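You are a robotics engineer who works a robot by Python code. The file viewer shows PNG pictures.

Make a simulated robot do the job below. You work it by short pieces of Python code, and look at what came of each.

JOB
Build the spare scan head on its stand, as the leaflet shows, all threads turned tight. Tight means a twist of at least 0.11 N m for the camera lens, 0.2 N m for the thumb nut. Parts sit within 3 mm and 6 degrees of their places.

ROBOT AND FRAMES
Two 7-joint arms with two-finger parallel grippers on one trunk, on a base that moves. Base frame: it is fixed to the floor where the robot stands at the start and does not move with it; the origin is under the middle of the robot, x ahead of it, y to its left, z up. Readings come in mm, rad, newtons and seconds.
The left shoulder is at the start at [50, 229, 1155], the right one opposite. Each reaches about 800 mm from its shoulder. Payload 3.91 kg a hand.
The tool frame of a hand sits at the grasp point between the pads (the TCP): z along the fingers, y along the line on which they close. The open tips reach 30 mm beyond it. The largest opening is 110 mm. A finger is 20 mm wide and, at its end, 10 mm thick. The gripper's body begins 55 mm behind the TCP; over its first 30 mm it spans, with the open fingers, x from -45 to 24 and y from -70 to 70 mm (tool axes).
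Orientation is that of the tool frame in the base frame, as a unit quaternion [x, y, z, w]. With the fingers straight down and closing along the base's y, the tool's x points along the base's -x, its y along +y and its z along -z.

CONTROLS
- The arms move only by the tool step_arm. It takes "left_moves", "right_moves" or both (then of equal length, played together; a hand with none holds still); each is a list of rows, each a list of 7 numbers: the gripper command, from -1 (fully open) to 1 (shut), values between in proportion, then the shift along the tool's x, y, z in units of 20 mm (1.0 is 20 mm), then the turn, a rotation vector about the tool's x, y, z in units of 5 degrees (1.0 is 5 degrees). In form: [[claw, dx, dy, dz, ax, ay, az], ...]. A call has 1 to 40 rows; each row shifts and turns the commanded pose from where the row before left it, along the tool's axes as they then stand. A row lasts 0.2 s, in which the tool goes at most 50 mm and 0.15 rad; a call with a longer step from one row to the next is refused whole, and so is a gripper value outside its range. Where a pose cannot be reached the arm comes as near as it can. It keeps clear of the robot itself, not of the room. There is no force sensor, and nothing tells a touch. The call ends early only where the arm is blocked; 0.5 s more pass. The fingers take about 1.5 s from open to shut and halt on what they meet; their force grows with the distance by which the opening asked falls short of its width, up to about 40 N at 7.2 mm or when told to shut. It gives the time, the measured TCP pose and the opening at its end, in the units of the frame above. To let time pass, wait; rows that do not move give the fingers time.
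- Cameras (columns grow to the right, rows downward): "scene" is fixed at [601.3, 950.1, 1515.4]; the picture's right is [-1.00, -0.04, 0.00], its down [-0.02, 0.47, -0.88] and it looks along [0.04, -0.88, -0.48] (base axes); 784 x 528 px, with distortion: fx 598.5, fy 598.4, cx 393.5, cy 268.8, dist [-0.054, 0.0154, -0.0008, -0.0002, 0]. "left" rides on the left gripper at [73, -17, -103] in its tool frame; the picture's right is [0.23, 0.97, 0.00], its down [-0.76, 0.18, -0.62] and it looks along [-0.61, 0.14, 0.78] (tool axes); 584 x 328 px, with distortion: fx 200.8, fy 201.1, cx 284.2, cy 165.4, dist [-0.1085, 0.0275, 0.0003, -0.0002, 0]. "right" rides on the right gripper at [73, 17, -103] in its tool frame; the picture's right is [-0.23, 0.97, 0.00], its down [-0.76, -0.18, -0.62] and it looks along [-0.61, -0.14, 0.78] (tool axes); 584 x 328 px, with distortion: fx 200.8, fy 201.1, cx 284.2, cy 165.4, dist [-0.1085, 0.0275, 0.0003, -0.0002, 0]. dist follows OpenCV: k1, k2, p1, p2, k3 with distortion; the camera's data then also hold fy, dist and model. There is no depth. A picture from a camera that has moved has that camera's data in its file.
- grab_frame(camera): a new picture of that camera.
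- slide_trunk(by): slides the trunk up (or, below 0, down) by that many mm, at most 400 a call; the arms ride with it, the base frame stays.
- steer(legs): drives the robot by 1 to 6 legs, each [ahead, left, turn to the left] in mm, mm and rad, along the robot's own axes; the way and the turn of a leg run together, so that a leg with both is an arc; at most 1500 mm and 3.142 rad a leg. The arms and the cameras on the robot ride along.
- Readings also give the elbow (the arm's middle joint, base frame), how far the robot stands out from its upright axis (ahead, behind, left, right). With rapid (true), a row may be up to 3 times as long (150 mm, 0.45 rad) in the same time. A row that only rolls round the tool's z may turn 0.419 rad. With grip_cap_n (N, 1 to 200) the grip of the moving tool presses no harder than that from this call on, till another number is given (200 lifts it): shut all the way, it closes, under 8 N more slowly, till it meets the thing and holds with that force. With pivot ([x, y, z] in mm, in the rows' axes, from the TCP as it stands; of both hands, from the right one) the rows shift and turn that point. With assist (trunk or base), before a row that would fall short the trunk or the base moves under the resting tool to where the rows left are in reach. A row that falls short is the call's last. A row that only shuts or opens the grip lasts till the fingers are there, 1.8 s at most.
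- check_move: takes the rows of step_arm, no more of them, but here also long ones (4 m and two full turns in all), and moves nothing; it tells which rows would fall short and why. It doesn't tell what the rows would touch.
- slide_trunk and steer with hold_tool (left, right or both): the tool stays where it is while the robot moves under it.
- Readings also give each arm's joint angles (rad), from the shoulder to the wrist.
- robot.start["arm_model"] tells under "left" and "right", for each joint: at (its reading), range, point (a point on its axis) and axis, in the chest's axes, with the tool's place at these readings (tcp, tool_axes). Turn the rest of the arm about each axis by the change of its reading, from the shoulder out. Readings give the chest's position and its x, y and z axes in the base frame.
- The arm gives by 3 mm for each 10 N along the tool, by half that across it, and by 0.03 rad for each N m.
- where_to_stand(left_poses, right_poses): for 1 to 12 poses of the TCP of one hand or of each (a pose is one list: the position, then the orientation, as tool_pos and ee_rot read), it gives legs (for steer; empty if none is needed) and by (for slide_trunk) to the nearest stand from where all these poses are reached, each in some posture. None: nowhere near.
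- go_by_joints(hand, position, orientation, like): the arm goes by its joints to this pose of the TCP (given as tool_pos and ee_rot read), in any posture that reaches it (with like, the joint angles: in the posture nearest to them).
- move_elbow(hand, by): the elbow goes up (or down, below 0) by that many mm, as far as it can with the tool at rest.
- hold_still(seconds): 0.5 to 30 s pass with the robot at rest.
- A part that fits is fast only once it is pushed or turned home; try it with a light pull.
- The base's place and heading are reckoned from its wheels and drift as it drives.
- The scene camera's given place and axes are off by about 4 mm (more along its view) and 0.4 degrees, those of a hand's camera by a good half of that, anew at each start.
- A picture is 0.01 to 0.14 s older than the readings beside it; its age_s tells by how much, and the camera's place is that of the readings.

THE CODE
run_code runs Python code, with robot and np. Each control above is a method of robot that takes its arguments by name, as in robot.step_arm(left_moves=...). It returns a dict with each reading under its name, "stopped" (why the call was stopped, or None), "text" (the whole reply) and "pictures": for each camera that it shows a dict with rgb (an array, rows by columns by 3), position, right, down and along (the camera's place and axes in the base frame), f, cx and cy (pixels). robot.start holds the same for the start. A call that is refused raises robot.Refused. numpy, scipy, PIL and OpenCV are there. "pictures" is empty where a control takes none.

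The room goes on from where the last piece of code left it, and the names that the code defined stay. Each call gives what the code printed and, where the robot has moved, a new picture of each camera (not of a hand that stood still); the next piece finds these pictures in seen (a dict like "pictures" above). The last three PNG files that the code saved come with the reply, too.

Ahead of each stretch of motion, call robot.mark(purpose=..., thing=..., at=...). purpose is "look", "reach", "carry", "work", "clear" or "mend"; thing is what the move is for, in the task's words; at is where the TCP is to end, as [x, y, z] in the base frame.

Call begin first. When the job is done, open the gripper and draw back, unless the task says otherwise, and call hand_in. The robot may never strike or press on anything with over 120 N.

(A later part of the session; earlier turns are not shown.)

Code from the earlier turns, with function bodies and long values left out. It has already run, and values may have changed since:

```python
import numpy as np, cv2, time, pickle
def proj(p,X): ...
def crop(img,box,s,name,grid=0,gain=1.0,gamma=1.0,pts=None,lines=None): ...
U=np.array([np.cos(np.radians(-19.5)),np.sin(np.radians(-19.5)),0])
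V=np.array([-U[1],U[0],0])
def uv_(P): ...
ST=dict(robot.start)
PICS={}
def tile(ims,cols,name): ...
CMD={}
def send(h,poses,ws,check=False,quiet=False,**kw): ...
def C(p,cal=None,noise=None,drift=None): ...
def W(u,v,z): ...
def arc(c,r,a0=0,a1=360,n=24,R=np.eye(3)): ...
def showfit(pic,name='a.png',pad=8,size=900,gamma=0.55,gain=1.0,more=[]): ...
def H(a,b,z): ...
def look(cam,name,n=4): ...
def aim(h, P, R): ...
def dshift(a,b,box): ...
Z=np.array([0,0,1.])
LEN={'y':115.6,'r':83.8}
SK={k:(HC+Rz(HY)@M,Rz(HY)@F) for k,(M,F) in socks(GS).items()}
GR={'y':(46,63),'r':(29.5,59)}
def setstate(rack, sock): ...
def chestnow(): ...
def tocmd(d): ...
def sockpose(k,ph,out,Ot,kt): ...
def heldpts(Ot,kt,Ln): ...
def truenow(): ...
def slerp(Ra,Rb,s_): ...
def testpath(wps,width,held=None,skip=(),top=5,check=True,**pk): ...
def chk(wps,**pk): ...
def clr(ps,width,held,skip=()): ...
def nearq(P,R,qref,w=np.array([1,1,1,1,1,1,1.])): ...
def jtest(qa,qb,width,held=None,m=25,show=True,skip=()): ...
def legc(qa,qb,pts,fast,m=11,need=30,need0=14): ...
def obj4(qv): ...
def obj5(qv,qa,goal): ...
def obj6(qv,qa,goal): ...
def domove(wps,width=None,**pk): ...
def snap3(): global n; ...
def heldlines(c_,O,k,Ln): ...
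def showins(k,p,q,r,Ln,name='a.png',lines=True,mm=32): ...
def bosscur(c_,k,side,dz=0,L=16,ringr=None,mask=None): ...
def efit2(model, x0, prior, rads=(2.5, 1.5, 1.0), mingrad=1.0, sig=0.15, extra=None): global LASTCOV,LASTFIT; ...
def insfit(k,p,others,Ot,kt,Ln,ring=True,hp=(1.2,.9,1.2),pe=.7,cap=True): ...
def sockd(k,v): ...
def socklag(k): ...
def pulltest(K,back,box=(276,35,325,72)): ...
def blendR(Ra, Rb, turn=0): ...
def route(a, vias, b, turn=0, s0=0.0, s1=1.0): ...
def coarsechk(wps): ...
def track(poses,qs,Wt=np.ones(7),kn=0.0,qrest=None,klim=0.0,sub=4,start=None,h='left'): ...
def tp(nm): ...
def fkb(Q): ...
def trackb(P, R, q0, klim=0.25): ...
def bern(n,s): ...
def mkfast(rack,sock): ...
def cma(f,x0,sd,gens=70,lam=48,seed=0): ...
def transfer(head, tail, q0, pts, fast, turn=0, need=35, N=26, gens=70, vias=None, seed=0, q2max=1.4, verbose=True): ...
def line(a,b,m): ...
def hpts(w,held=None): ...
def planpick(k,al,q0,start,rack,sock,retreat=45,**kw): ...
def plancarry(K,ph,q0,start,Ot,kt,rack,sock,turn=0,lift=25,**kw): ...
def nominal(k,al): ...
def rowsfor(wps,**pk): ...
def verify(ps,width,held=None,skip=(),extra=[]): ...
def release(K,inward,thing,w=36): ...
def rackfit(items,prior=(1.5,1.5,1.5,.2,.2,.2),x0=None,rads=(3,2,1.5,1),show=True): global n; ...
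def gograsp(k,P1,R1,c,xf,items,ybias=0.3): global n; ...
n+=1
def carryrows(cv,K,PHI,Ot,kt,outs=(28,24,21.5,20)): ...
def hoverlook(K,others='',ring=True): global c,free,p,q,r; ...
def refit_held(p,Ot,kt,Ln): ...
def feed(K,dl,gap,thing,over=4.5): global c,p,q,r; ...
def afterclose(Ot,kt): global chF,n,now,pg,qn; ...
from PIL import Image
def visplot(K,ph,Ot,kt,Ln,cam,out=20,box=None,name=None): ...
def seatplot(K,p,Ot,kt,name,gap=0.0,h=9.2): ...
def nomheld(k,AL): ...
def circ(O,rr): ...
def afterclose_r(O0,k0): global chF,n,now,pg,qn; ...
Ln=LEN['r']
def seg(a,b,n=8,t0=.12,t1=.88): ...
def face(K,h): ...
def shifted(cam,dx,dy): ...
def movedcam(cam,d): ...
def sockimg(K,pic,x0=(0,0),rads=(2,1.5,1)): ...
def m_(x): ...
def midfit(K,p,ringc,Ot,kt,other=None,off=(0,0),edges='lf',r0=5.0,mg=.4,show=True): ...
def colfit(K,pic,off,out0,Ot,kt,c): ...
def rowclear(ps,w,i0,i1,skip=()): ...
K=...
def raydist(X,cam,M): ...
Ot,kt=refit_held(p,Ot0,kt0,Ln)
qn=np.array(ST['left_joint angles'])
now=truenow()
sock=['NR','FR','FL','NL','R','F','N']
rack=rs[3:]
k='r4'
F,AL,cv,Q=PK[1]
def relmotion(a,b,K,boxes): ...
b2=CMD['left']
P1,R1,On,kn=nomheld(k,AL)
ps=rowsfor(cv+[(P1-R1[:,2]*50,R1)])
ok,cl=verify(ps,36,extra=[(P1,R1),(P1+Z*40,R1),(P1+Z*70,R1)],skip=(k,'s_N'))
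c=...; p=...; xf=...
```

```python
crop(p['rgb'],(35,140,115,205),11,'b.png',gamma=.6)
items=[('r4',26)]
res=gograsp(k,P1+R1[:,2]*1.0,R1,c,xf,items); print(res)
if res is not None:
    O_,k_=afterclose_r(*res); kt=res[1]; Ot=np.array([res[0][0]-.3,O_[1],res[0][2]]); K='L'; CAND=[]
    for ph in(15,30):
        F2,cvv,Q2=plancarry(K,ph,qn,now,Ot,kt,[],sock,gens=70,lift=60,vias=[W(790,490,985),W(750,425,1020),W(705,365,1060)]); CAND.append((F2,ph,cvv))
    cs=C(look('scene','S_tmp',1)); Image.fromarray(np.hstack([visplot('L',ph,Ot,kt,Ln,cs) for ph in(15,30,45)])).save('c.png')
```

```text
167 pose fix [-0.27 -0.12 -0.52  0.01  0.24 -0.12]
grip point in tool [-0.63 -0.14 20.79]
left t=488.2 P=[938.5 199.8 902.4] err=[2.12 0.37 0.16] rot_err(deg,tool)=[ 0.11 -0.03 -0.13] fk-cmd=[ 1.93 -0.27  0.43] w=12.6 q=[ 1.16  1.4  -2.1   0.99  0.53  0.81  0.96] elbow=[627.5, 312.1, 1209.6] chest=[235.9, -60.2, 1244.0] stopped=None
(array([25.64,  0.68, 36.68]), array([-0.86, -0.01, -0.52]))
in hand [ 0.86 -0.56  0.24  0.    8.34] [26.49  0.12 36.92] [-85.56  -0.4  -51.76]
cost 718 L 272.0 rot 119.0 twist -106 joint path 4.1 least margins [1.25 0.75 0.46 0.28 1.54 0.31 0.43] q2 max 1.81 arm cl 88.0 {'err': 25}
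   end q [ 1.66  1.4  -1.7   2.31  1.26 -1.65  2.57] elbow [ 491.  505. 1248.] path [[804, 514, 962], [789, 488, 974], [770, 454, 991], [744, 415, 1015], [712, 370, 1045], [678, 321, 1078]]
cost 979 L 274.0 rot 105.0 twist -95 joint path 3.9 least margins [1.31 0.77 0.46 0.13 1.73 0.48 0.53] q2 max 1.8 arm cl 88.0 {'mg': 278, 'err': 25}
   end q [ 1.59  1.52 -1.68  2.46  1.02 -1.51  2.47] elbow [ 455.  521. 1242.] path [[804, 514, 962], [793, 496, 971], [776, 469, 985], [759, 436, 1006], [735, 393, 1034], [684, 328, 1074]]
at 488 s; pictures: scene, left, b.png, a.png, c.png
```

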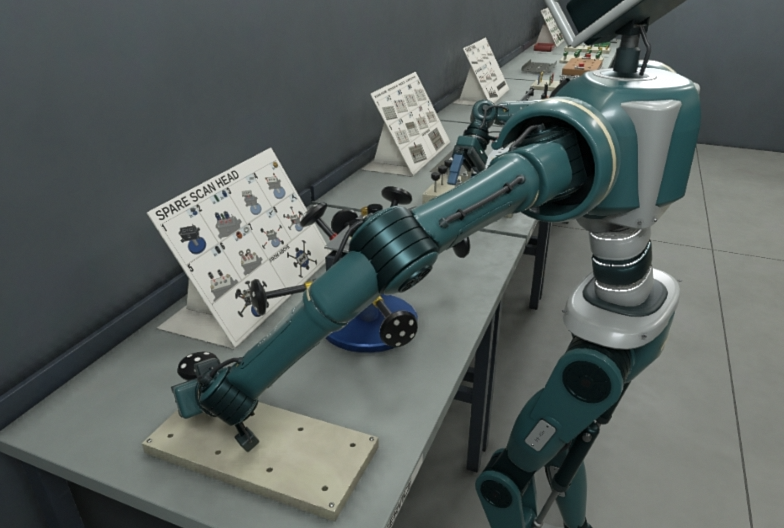

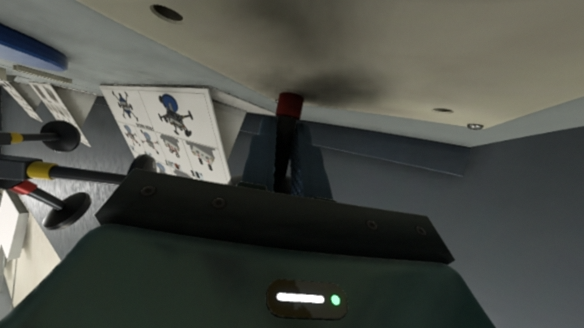

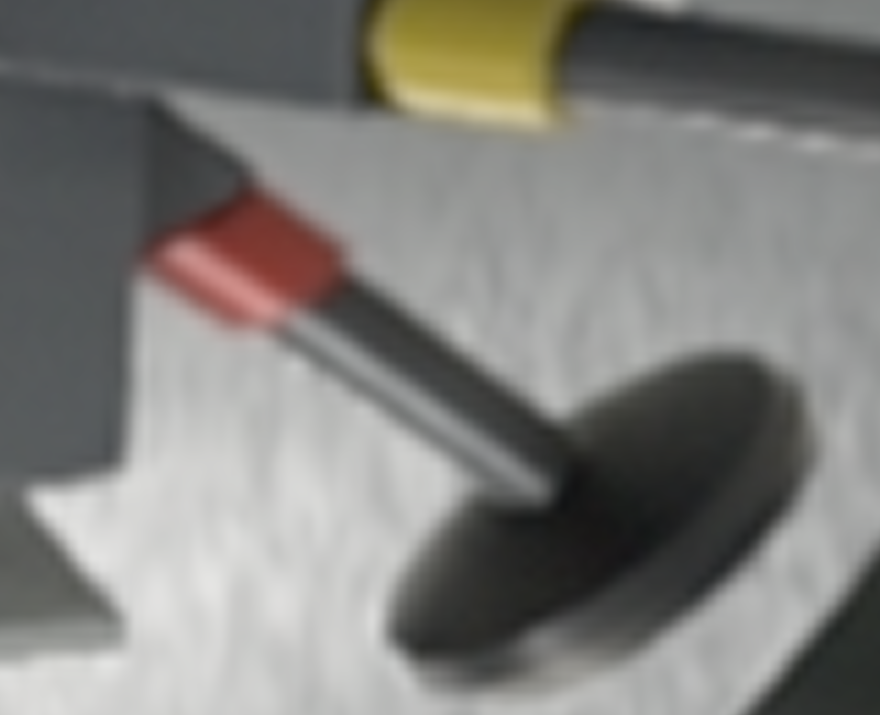

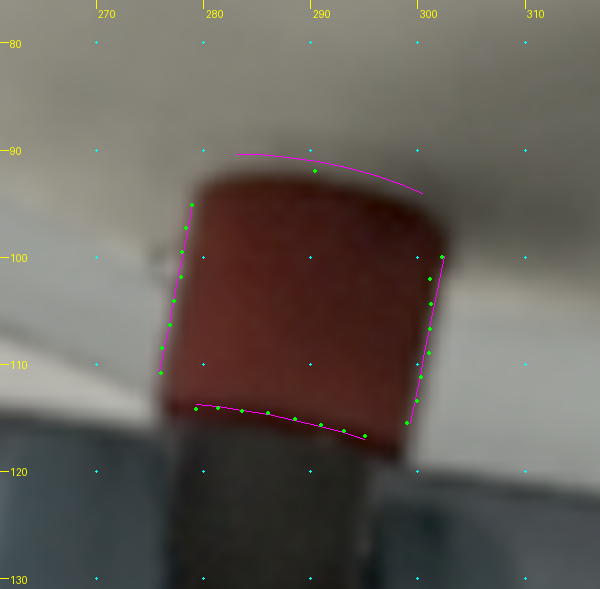

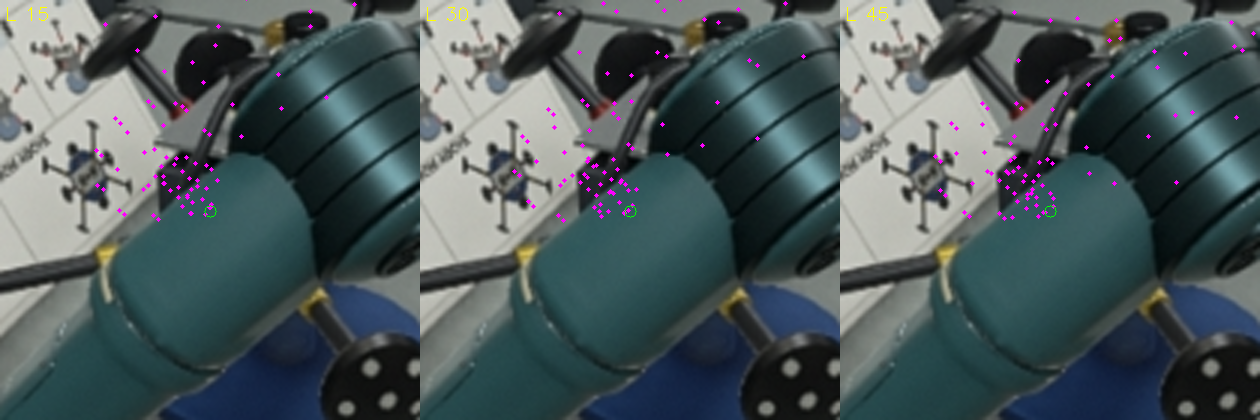

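```python
PHI=CAND[0][1]; cv=CAND[0][2]; setstate([],sock); held=heldpts(Ot,kt,Ln); ps=carryrows(cv,K,PHI,Ot,kt); ok,cl=verify(ps,13,held,skip=('boss','rack','table'))
print(ok,cl,len(ps)); print(rowclear([aim('left',*sockpose(K,PHI,o,Ot,kt)) for o in(5,0)],36,0,2,('boss',)))
if ok and cl>14:
    robot.mark(purpose='carry',thing='short stalk to left mid socket',at=[float(x) for x in ps[-1][0]])
    send('left',ps,[0]*len(ps)); hoverlook(K)
```

```text
clear [('head', (17.5, 25, 'held')), ('mod1', (19.6, 25, 'held')), ('studs', (39.3, 25, 'held')), ('s_FL', (39.7, 16, 'held'))]
arm (86, 'rack', 0) largest joint step 0.17 q at end [ 1.71  1.45 -1.7   2.31  1.29 -1.67  2.51]
25 rows: every row is in reach
True 17.5 25
[(0, ('mod1', (24.4, 1, 'finger'))), (1, ('mod1', (19.8, 1, 'finger')))]
left t=493.4 P=[ 734.8   41.9 1068.5] err=[ 0.4  -0.39 -0.43] rot_err(deg,tool)=[0.13 0.01 0.14] fk-cmd=[-0.23 -0.22  0.09] w=12.6 q=[ 1.67  1.45 -1.66  2.31  1.28 -1.67  2.51] elbow=[628.1, 315.2, 1248.9] chest=[234.8, -60.3, 1245.6] stopped=None
169 by the readings [-0.77  0.16  4.76] err [-0.18  0.06 -0.3 ]
at 493 s; pictures: scene, left, a.png
```

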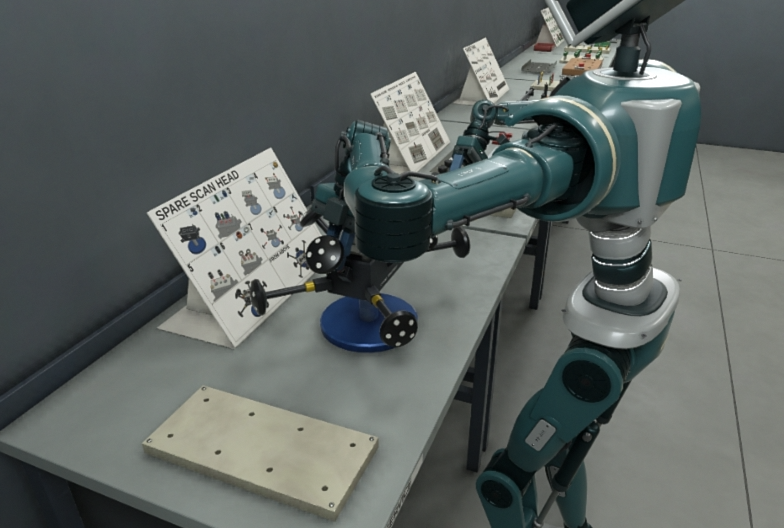

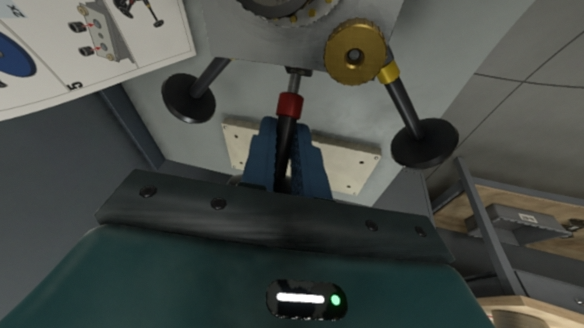

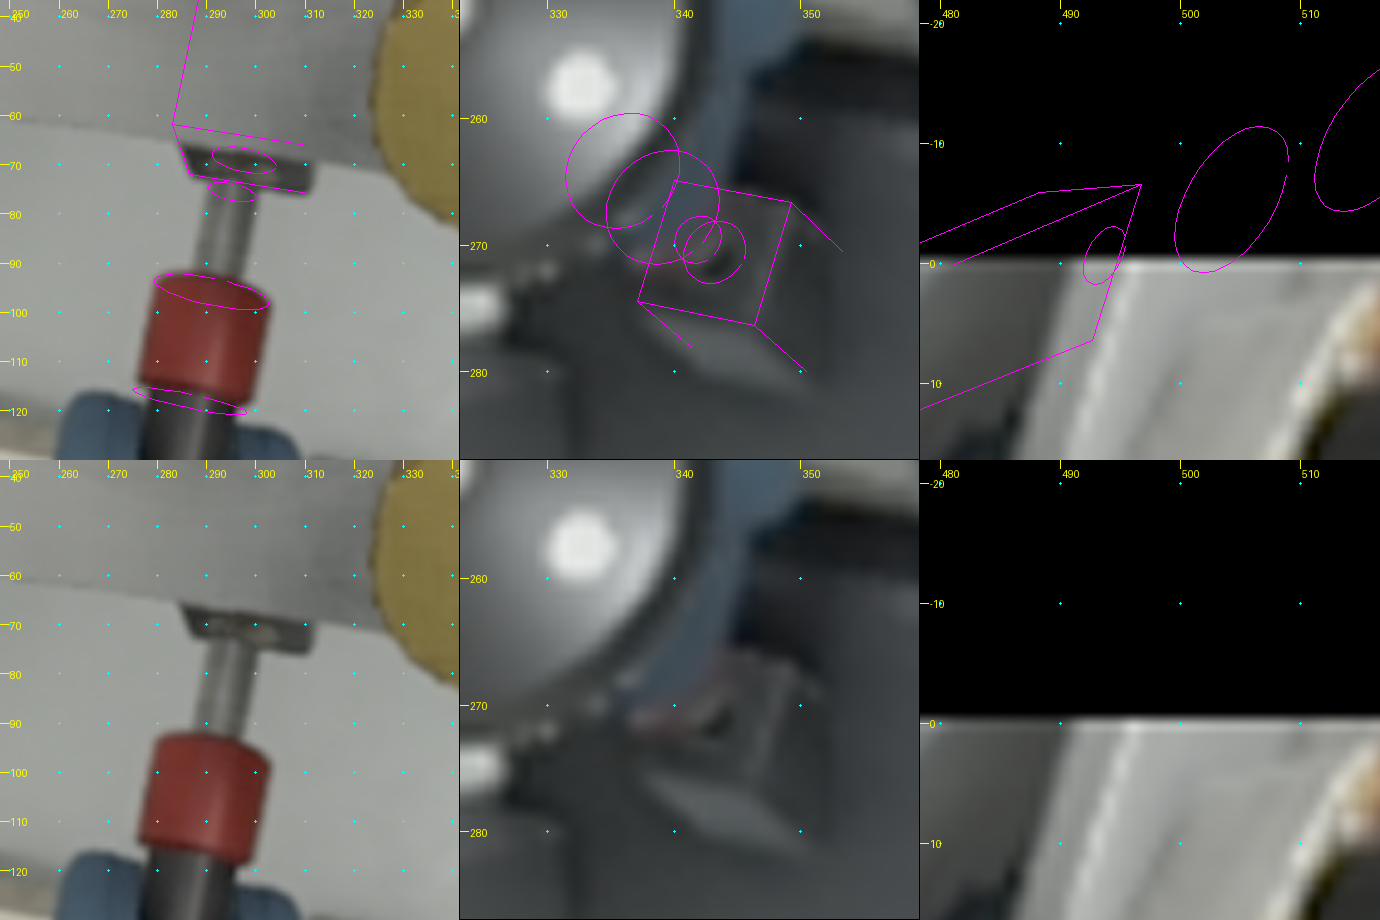

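```python
Ot0,kt0=Ot.copy(),kt.copy()
Ot,kt=refit_held(p,Ot0,kt0,Ln); print(Ot,kt*100)
M,Fr=SK[K]
crop(p['rgb'],(280,60,320,84),22,'c.png',gamma=.6,grid=2)
c=C(p); O=c['P']+c['R']@Ot; kk=c['R']@kt
def m_(x):
    c_=movedcam(c,Fr@x[:3]); f=face(K,x[3])
    return [(c_,seg(f[2],f[3],6,.1,.5)),(c_,seg(f[1],f[2],6,.06,.33)),(c_,seg(f[1],f[2],3,.86,.95)),(c_,seg(f[1],f[1]-Fr[:,2]*4,4,.2,.9))]
x=efit2(m_,np.r_[0,0,0,9.2],[1.2,.7,1.2,.25],rads=(1.5,1,.8)); print(x,'tip',Fr.T@(O+Fr@x[:3]-kk*14.4-M),'axis',np.degrees(Fr.T@kk)[:2]); showfit(p['name'],'a.png',size=800,pad=6)
```

```text
in hand [0.09 0.21 0.   0.   8.3  3.75]
[25.43  0.33 36.68] [-85.56  -0.35 -51.76]
[-0.33  0.07 -0.57  9.23] tip [-0.92  0.23  4.11] axis [0.15 0.06]
at 493 s; pictures: c.png, a.png
```

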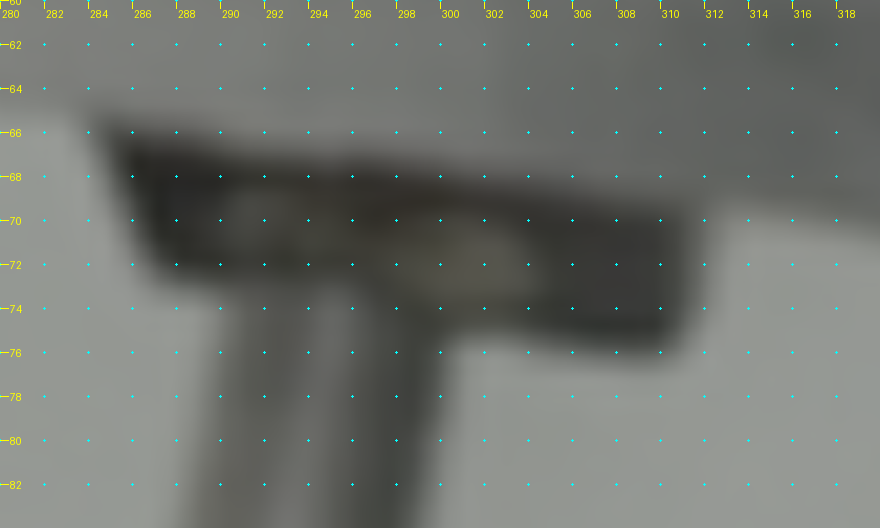

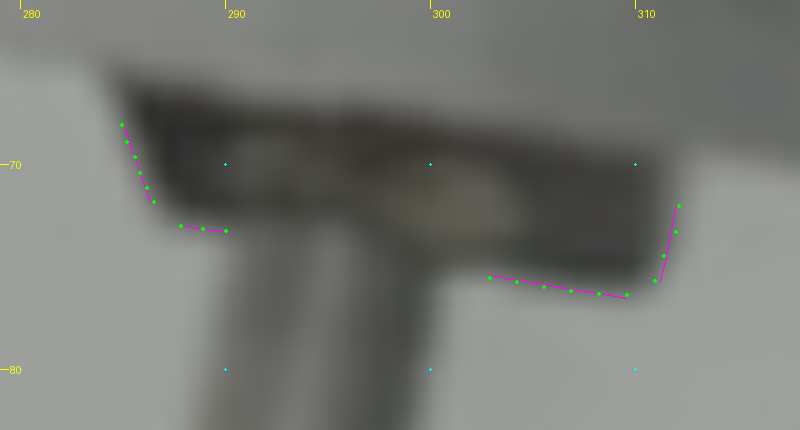

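```python
ok=feed(K,[0.8,0.0],3.9,'short stalk into left mid socket',over=4.0); print(ok)
```

```text
lag at 3 mm [-0.33 -0.64  1.34]
170 shoulder [ 0.95 -1.04 13.27]
False
at 495 s; pictures: scene, left, a.png
```

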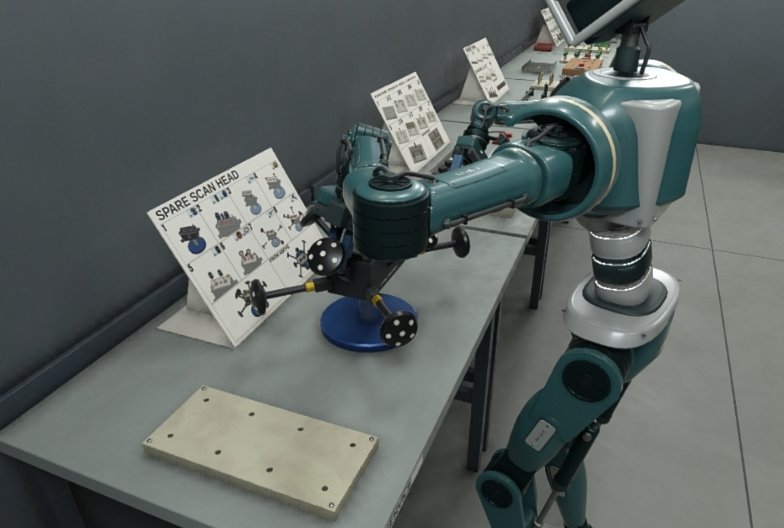

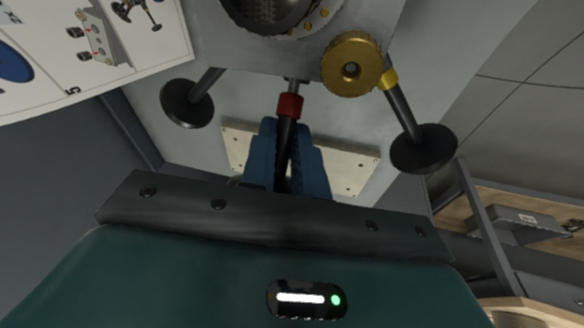

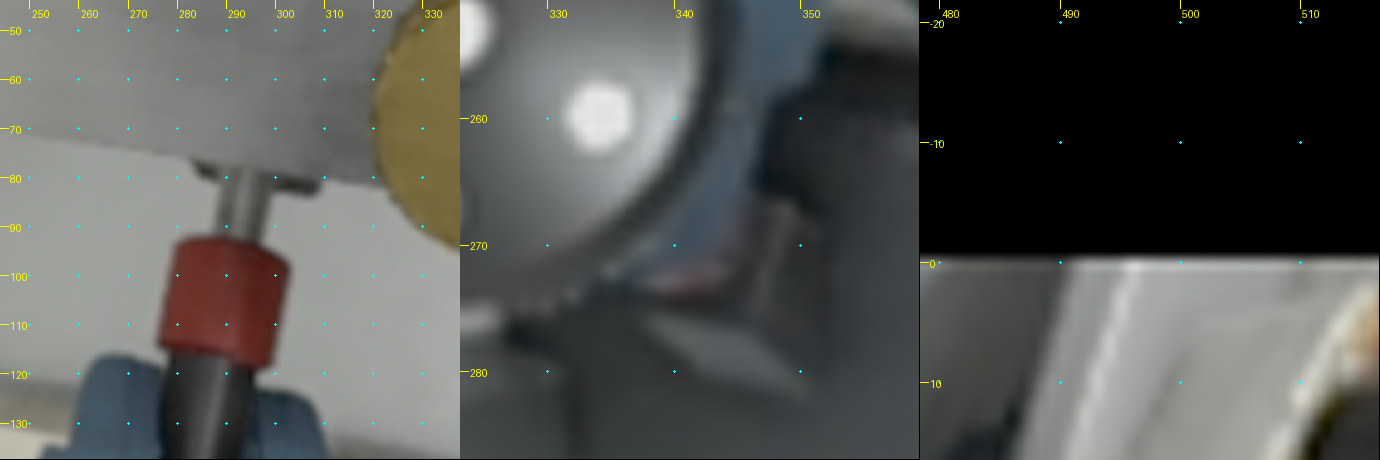

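```python
p0=PICS['L169']; print('raw shift',Fr.T@(np.array(p['P'])-np.array(p0['P'])),'model shift',Fr.T@(C(p)['P']-C(p0)['P']),'collar in hand',dshift('L169','L170',(272,88,306,122)))
c=C(p); O=c['P']+c['R']@Ot; kk=c['R']@kt
def m_(x):
    c_=movedcam(c,Fr@x[:3]); f=face(K,9.23)
    return [(c_,seg(f[2],f[3],4,.08,.25)),(c_,seg(f[1],f[2],6,.06,.33)),(c_,seg(f[1],f[2],3,.88,.95)),(c_,seg(f[1],f[1]-Fr[:,2]*1.5,3,.2,.9))]
x=efit2(m_,np.r_[-.5,0,-.5],[1.2,.7,1.2],rads=(1.5,1,.8)); print(x,'tip',Fr.T@(O+Fr@x[:3]-kk*14.4-M)); showfit(p['name'],'a.png',size=800,pad=10)
print('scene: stalk head moved',dshift('S169','S170',(308,240,340,272)),'per mm side/up/out',[np.round((proj(cs,(M+Fr[:,2]*100+Fr[:,i])[None])-proj(cs,(M+Fr[:,2]*100)[None]))[0],3) for i in range(3)])
```

```text
raw shift [ 0.7  -1.   -5.08] model shift [ 1.33 -1.29 -5.76] collar in hand (array([0.04, 0.07], dtype=float32), 0.9962)
[-1.34  0.62 -0.64] tip [-0.39 -0.4  -1.78]
scene: stalk head moved (array([1.57, 2.13], dtype=float32), 0.9864) per mm side/up/out [array([0.55, 0.1 ]), array([ 0.18, -0.57]), array([-0.23, -0.21])]
at 495 s; pictures: a.png
```

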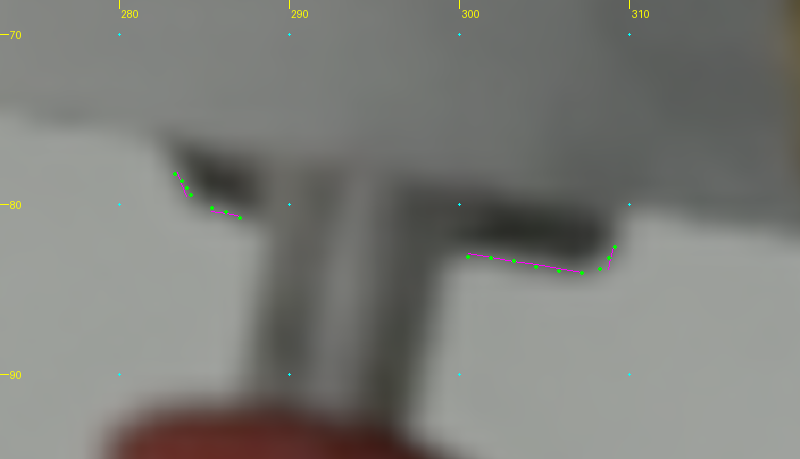

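```python
base=CMD['left']; dl=np.array([-0.1,-1.0,0])
robot.mark(purpose='work',thing='short stalk into left mid socket',at=[float(x) for x in base[0]+sockd(K,dl+[0,0,-11])])
ps=[(base[0]+sockd(K,dl*f_+[0,0,-z]),base[1]) for f_,z in((.8,.3),(1,1.3),(1,2.5))]
send('left',ps,[0]*len(ps),quiet=True); lg=socklag(K); print('lag',lg)
if lg[2]<1.9:
    ps=[(base[0]+sockd(K,dl+[0,0,-z]),base[1]) for z in(5.5,8.5,11.4,13.4,15.4)]
    send('left',ps,[0]*len(ps),quiet=True); print('lag',socklag(K))
p,q,r=snap3(); c=C(p); print(n,'shoulder',SK[K][1].T@(c['P']+c['R']@Ot-SK[K][0]))
tile(showins(K,p,q,r,Ln,None,False),3,'a.png')
```

```text
lag [-0.36  0.44  0.6 ]
lag [0.03 0.19 5.47]
171 shoulder [ 1.03 -1.21  1.79]
at 497 s; pictures: scene, left, a.png
```

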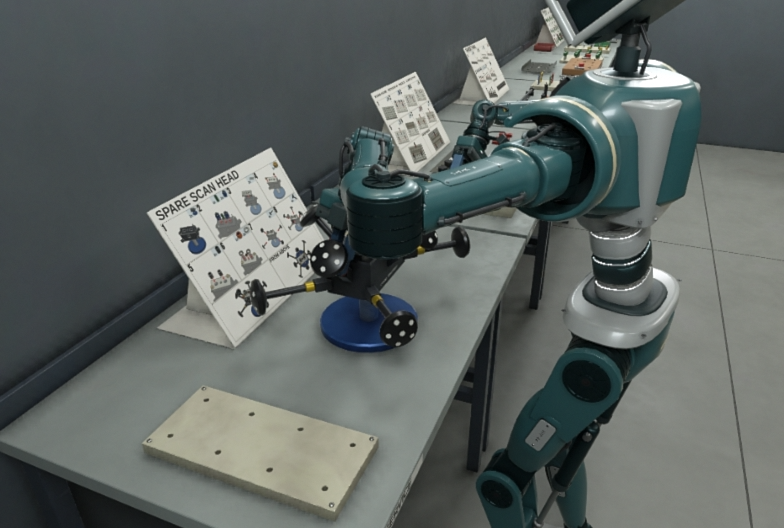

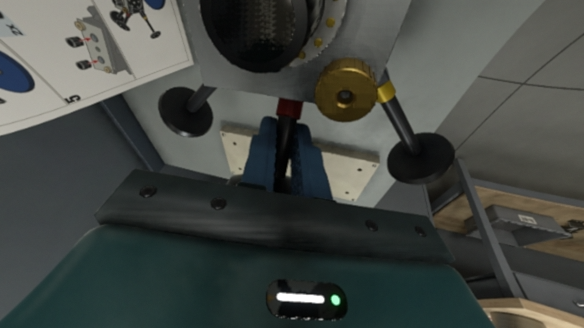

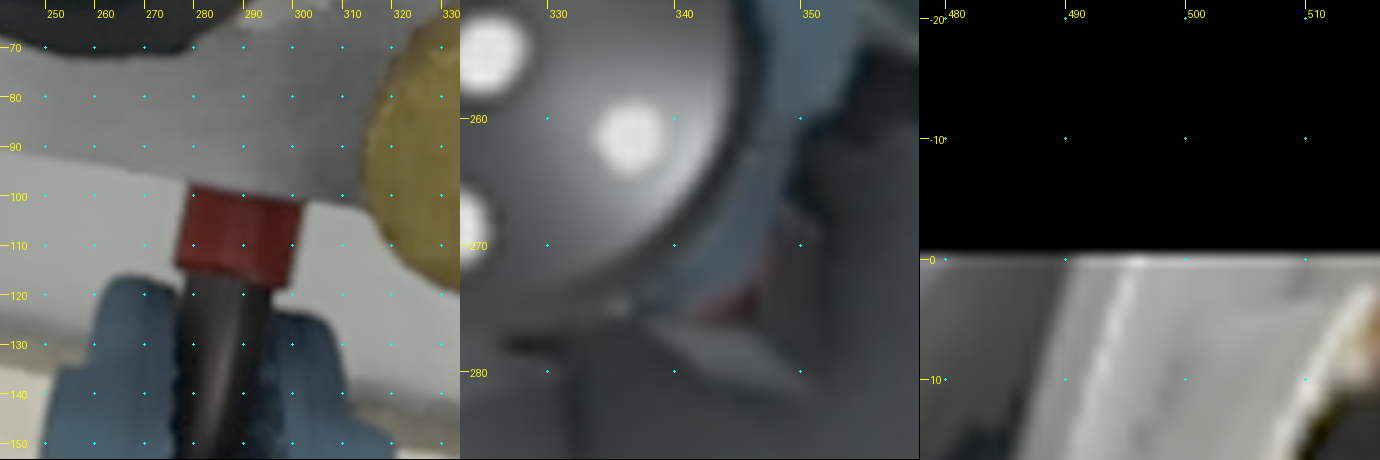

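```python
p,q,r=pulltest(K,7.9,box=(315,58,380,125))
qn=np.array(ST['left_joint angles']); chF=chestnow(); now=truenow()
sock=['NR','FR','FL','NL','R','F','N','L']; setstate([],sock)
print(np.r_[uv_(now[0])[:2],now[0][2]], 'tool z',np.round([now[1][:,2]@U,now[1][:,2]@V,now[1][2,2]],2),'tool x',np.round([now[1][:,0]@U,now[1][:,0]@V,now[1][2,0]],2))
inw=sockd(K,[0,0,-1.5]); a=(now[0]-now[1][:,2]*55+inw,now[1])
for tgt in(W(690,250,1270),W(700,330,1260),W(680,400,1240)):
    cvv=[(now[0]-now[1][:,2]*25+inw,now[1]),a,(now[0]-now[1][:,2]*80+inw,now[1]),(tgt,now[1])]
    ps=rowsfor(cvv); ok,cl=verify(ps,36,skip=('s_L',)); print(ok,cl,len(ps),rowclear(ps,36,0,len(ps)))
```

```text
172 lag [ 0.07  0.22 -2.45] shoulder [ 0.99 -1.22  1.84] boss moved px (array([ 0.06, -0.14], dtype=float32), 0.998)
[ 671.52  285.24 1058.04] tool z [ 0.22  0.22 -0.95] tool x [-0.12 -0.96 -0.25]
clear [('mod1', (25.1, 1, 'tip')), ('boss', (26.3, 1, 'tip')), ('head', (30.4, 1, 'tip')), ('studs', (30.8, 2, 'tip'))]
arm (120, 's_L', 0) largest joint step 0.12 q at end [ 2.13  1.12 -1.52  1.99  1.72 -2.01  2.5 ]
7 rows: every row is in reach
True 25.1 7 [(0, ('s_L', (3.1, 1, 'finger'))), (1, ('s_L', (8.2, 1, 'tip'))), (2, ('s_L', (38.9, 1, 'tip'))), (3, ('s_L', (72.6, 1, 'tip'))), (4, ('s_L', (108.2, 1, 'tip'))), (5, ('s_L', (135.8, 1, 'tip'))), (6, ('s_L', (148.9, 1, 'tip')))]
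clear [('mod1', (25.1, 1, 'tip')), ('boss', (26.3, 1, 'tip')), ('head', (30.4, 1, 'tip')), ('studs', (30.9, 2, 'tip'))]
arm (120, 's_L', 0) largest joint step 0.12 q at end [ 2.09  1.32 -1.48  1.96  1.59 -2.01  2.23]
7 rows: every row is in reach
True 25.1 7 [(0, ('s_L', (3.3, 1, 'finger'))), (1, ('s_L', (9.2, 1, 'tip'))), (2, ('s_L', (36.1, 1, 'tip'))), (3, ('s_L', (63.0, 1, 'tip'))), (4, ('s_L', (96.8, 1, 'tip'))), (5, ('s_L', (124.2, 1, 'tip'))), (6, ('s_L', (137.4, 1, 'tip')))]
clear [('mod1', (24.9, 1, 'tip')), ('boss', (26.6, 1, 'tip')), ('head', (30.5, 1, 'tip')), ('studs', (31.0, 1, 'tip'))]
arm (122, 's_L', 0) largest joint step 0.15 q at end [ 2.02  1.54 -1.4   2.    1.5  -2.01  2.02]
7 rows: left hand would fall short: row 7 (row 7: joint 1, 6 at its end (1 is at the shoulder); short by 17.0 mm and 0.0 rad; another posture of the arm reaches the last pose; with assist the robot looks for a place from which the rows are in reach)
False 24.9 7 [(0, ('s_L', (4.4, 1, 'tip'))), (1, ('s_L', (13.4, 1, 'tip'))), (2, ('s_L', (35.2, 1, 'tip'))), (3, ('s_L', (66.1, 1, 'tip'))), (4, ('s_L', (103.8, 1, 'tip'))), (5, ('s_L', (134.6, 1, 'tip'))), (6, ('s_L', (149.3, 1, 'tip')))]
at 498 s; pictures: scene
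```

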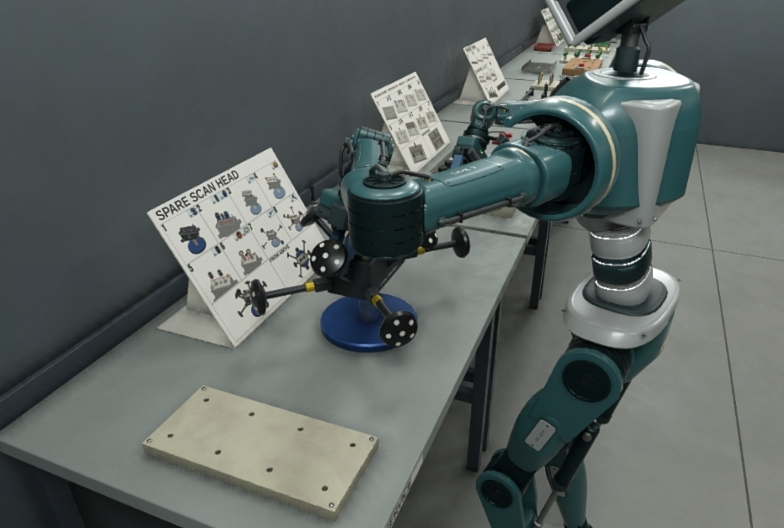

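```python
from scipy.spatial.transform import Rotation as Ro
OPTS=[]
for tgt,ry,rx in((W(690,230,1250),35,0),(W(700,200,1250),35,-15),(W(700,200,1250),35,15),(W(710,180,1260),30,0)):
    Rt=now[1]@Ro.from_rotvec(np.radians([rx,ry,0])).as_matrix()
    cvv=[(now[0]-now[1][:,2]*25+inw,now[1]),a,(now[0]-now[1][:,2]*80+inw,now[1]),(tgt,Rt)]
    ps=rowsfor(cvv); ok,cl=verify(ps,36,skip=('s_L',)); camp=tgt+Rt@np.array([73,-17,-103]); d=Rt.T@(H(0,0,0)-camp); d/=np.linalg.norm(d)
    print(ok,cl,len(ps),rowclear(ps,36,0,len(ps))[::2],'head off axis deg',np.degrees(np.arccos(d@np.array([-.61,.14,.78])))); OPTS.append((ok,ps))
print(H(0,0,0))
```

```text
clear [('mod1', (25.0, 1, 'tip')), ('boss', (26.4, 1, 'tip')), ('head', (30.4, 1, 'tip')), ('studs', (30.8, 2, 'tip'))]
arm (121, 's_L', 0) largest joint step 0.14 q at end [ 1.95  1.35 -1.38  1.95  2.02 -1.68  2.33]
8 rows: every row is in reach
True 25.0 8 [(0, ('s_L', (3.8, 1, 'finger'))), (2, ('s_L', (39.0, 1, 'tip'))), (4, ('s_L', (84.2, 1, 'tip'))), (6, ('lens1', (124.7, 1, 'tip')))] head off axis deg 23.570238584757334
clear [('mod1', (24.9, 1, 'tip')), ('boss', (26.6, 1, 'tip')), ('head', (30.5, 1, 'tip')), ('studs', (30.8, 2, 'tip'))]
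arm (122, 's_L', 0) largest joint step 0.17 q at end [ 1.93  1.16 -1.43  1.76  2.14 -1.8   2.41]
8 rows: every row is in reach
True 24.9 8 [(0, ('s_L', (4.3, 1, 'tip'))), (2, ('s_L', (43.9, 1, 'tip'))), (4, ('lens1', (88.7, 1, 'tip'))), (6, ('lens1', (128.3, 1, 'tip')))] head off axis deg 19.7278041879464
clear [('mod1', (24.9, 1, 'tip')), ('boss', (26.6, 1, 'tip')), ('head', (30.5, 1, 'tip')), ('studs', (30.8, 2, 'tip'))]
arm (122, 's_L', 0) largest joint step 0.13 q at end [ 1.93  1.38 -1.36  2.11  1.85 -1.45  2.38]
8 rows: every row is in reach
True 24.9 8 [(0, ('s_L', (4.3, 1, 'tip'))), (2, ('s_L', (42.3, 1, 'tip'))), (4, ('lens1', (81.8, 1, 'tip'))), (6, ('lens1', (118.9, 1, 'tip')))] head off axis deg 22.844193891751555
clear [('mod1', (24.9, 1, 'tip')), ('boss', (26.6, 1, 'tip')), ('head', (30.5, 1, 'tip')), ('studs', (30.8, 2, 'tip'))]
arm (122, 's_L', 0) largest joint step 0.15 q at end [ 1.95  1.14 -1.38  1.89  1.94 -1.7   2.46]
7 rows: every row is in reach
True 24.9 7 [(0, ('s_L', (4.2, 1, 'tip'))), (2, ('s_L', (49.9, 1, 'tip'))), (4, ('lens1', (106.1, 1, 'tip'))), (6, ('lens1', (141.4, 1, 'tip')))] head off axis deg 20.017316411839907
[ 693.24  -73.38 1027.46]
at 498 s; pictures: scene
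```

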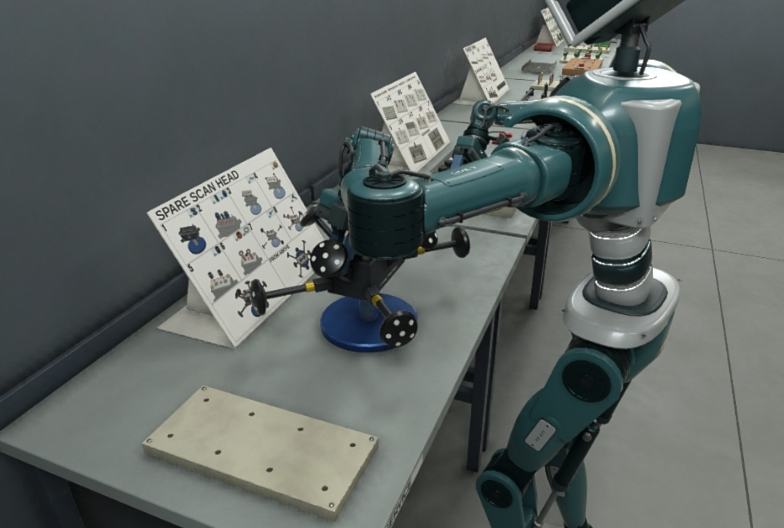

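```python
Rt=now[1]@Ro.from_rotvec(np.radians([0,35,0])).as_matrix(); tgt=W(705,200,1275)
cvv=[(now[0]-now[1][:,2]*25+inw,now[1]),a,(now[0]-now[1][:,2]*80+inw,now[1]),(tgt,Rt)]
ps=rowsfor(cvv); ok,cl=verify(ps,36,skip=('s_L',)); print(ok,cl,len(ps))
if ok:
    release(K,2.3,'short stalk in left mid socket')
    robot.mark(purpose='clear',thing='finished scan head',at=[float(x) for x in ps[-1][0]])
    ws=[36]*3+list(np.linspace(36,110,len(ps)-2)[1:]); send('left',ps,ws)
    p,q,r=snap3()
    crop(p['rgb'],(150,0,450,200),4,'a.png',gamma=.7); crop(q['rgb'],(230,160,490,370),5,'b.png',gamma=.7); crop(r['rgb'],(300,0,584,180),4,'c.png',gamma=.7)
```

```text
clear [('mod1', (25.0, 1, 'tip')), ('boss', (26.5, 1, 'tip')), ('head', (30.4, 1, 'tip')), ('studs', (30.8, 2, 'tip'))]
arm (121, 's_L', 0) largest joint step 0.14 q at end [ 1.97  1.22 -1.36  1.86  2.02 -1.69  2.39]
8 rows: every row is in reach
True 25.0 8
left t=500.5 P=[ 729.8  -58.7 1274.8] err=[-1.08 -0.79 -0.2 ] rot_err(deg,tool)=[-0.03 -0.09 -0.09] fk-cmd=[-0.66 -1.12  0.7 ] w=109.8 q=[ 1.96  1.21 -1.33  1.86  2.01 -1.71  2.4 ] elbow=[665.9, 261.3, 1295.2] chest=[235.3, -61.0, 1242.4] stopped=None
at 501 s; pictures: scene, left, a.png, b.png, c.png
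```

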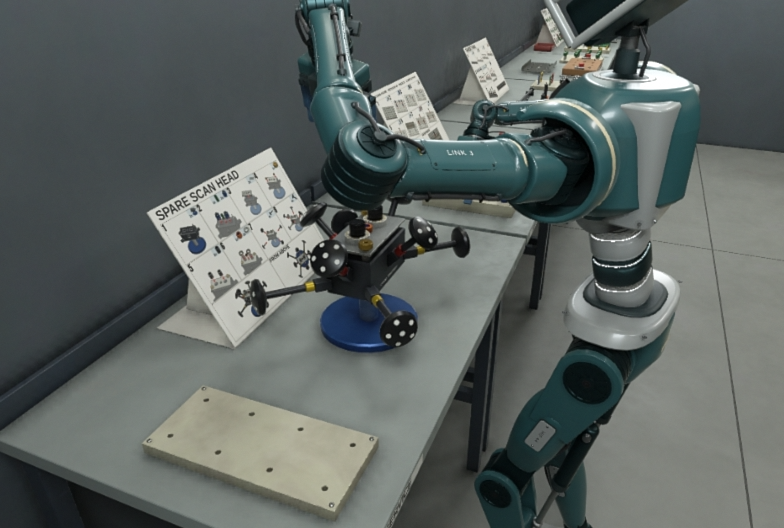

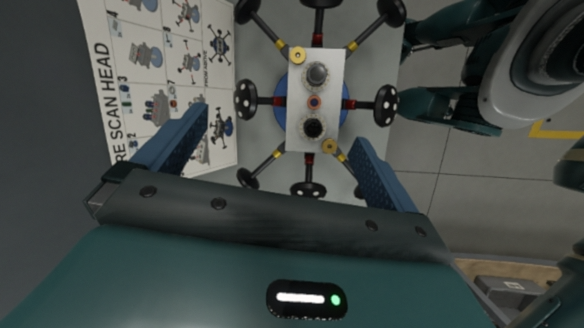

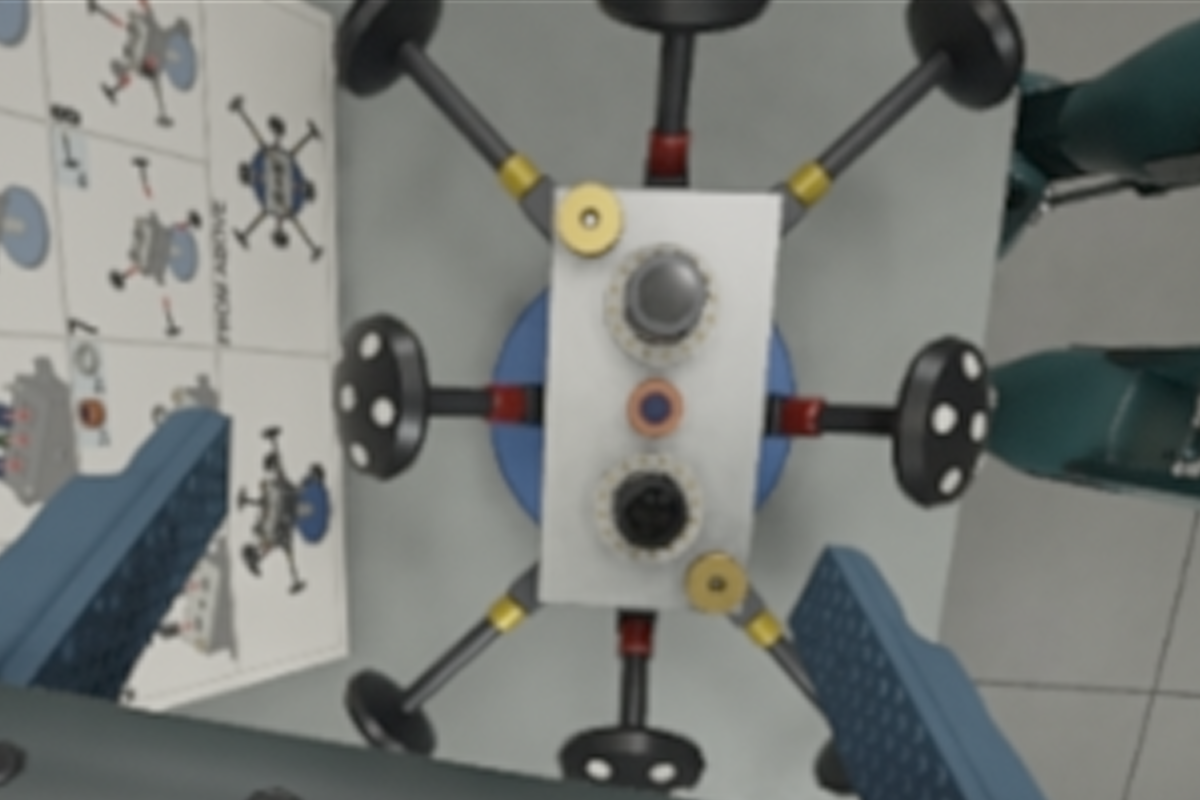

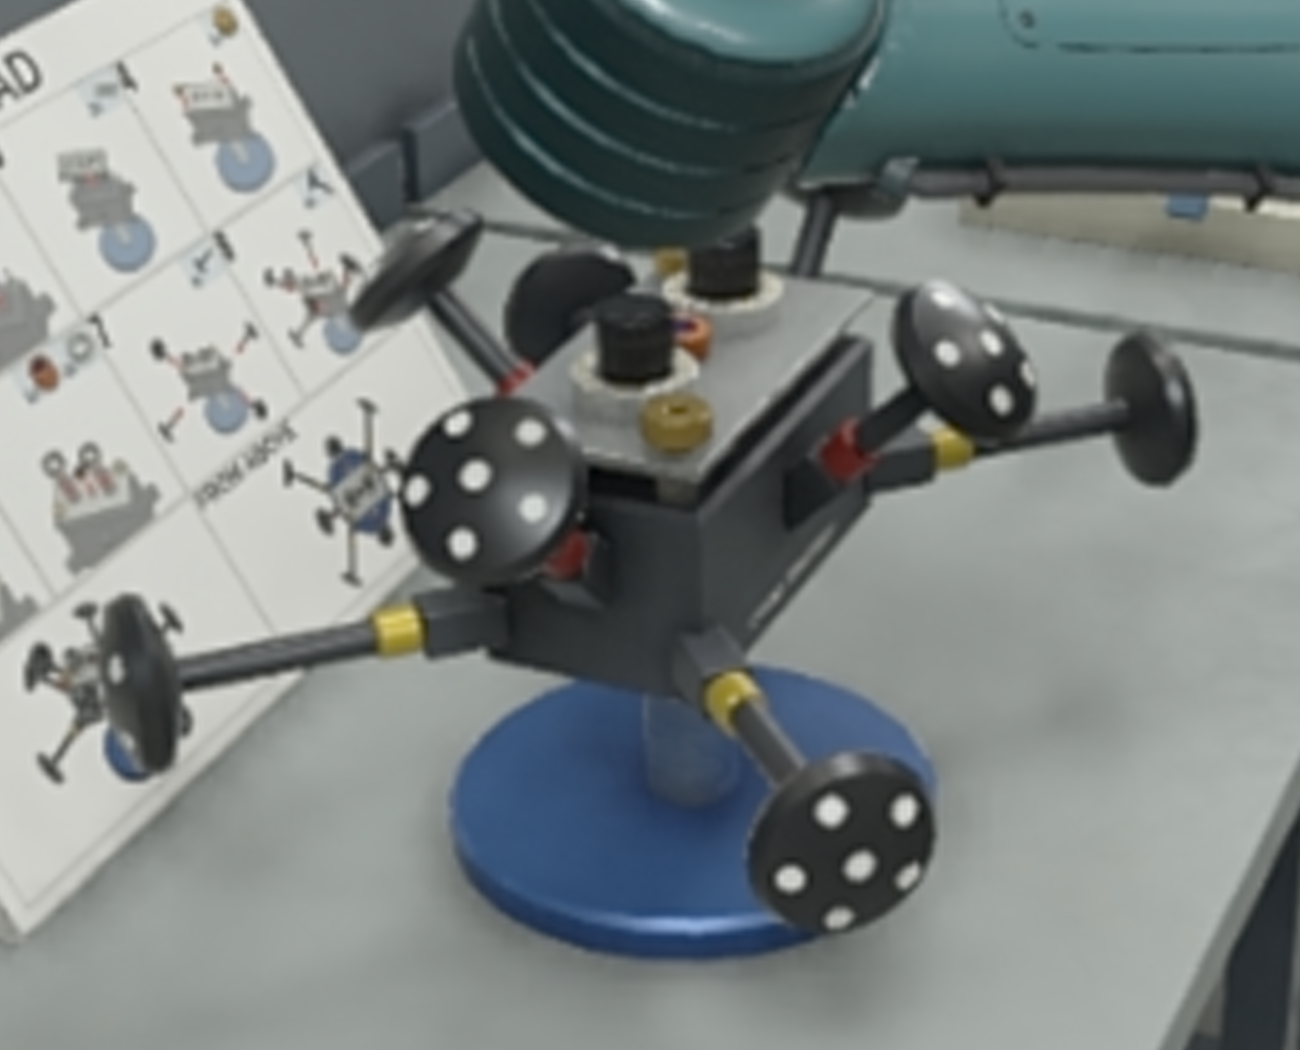

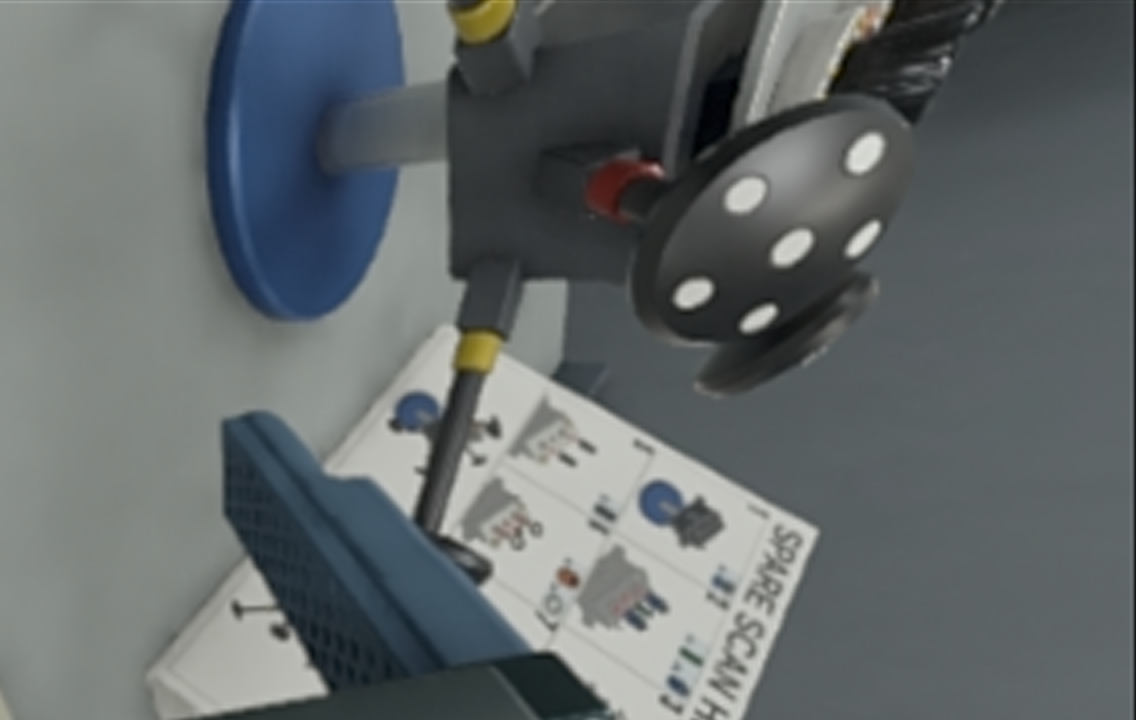

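```python
def stalklines(cam):
    L=[]
    for K_,(M_,F_) in SK.items():
        Ln_=LEN['y' if len(K_)==2 else 'r']; o=1.0
        L+=[proj(cam,arc(M_+F_[:,2]*(Ln_-12.5+o),33,0,360,40,F_)),proj(cam,np.array([M_+F_[:,2]*o,M_+F_[:,2]*(Ln_-27)])),proj(cam,arc(M_+F_[:,2]*(15.7+o),8.25,0,360,20,F_))]
    return L
crop(q['rgb'],(230,160,490,370),5,'a.png',gamma=.7,lines=stalklines(C(q)))
crop(p['rgb'],(220,0,420,205),5,'b.png',gamma=.7,lines=stalklines(C(p)))
s0=robot.start['pictures']['scene']['rgb']
Image.fromarray(np.vstack([np.asarray(s0).astype(np.uint8),np.clip(q['rgb'],0,255).astype(np.uint8)])).save('c.png')
print(dshift('S137',q['name'],(322,325,380,352)), dshift('S137',q['name'],(150,160,250,260)), dshift('S156',q['name'],(270,440,385,520)))
print({kk:v for kk,v in ST.items() if 'open' in kk or 'width' in kk or 'grip' in kk})
```

```text
(array([-0.22,  0.02], dtype=float32), 0.9864) (array([0.08, 0.19], dtype=float32), 0.3978) (array([-0.01, -0.04], dtype=float32), 0.9986)
{'left_width': 109.8, 'right_width': 109.7}
at 501 s; pictures: a.png, b.png, c.png
```

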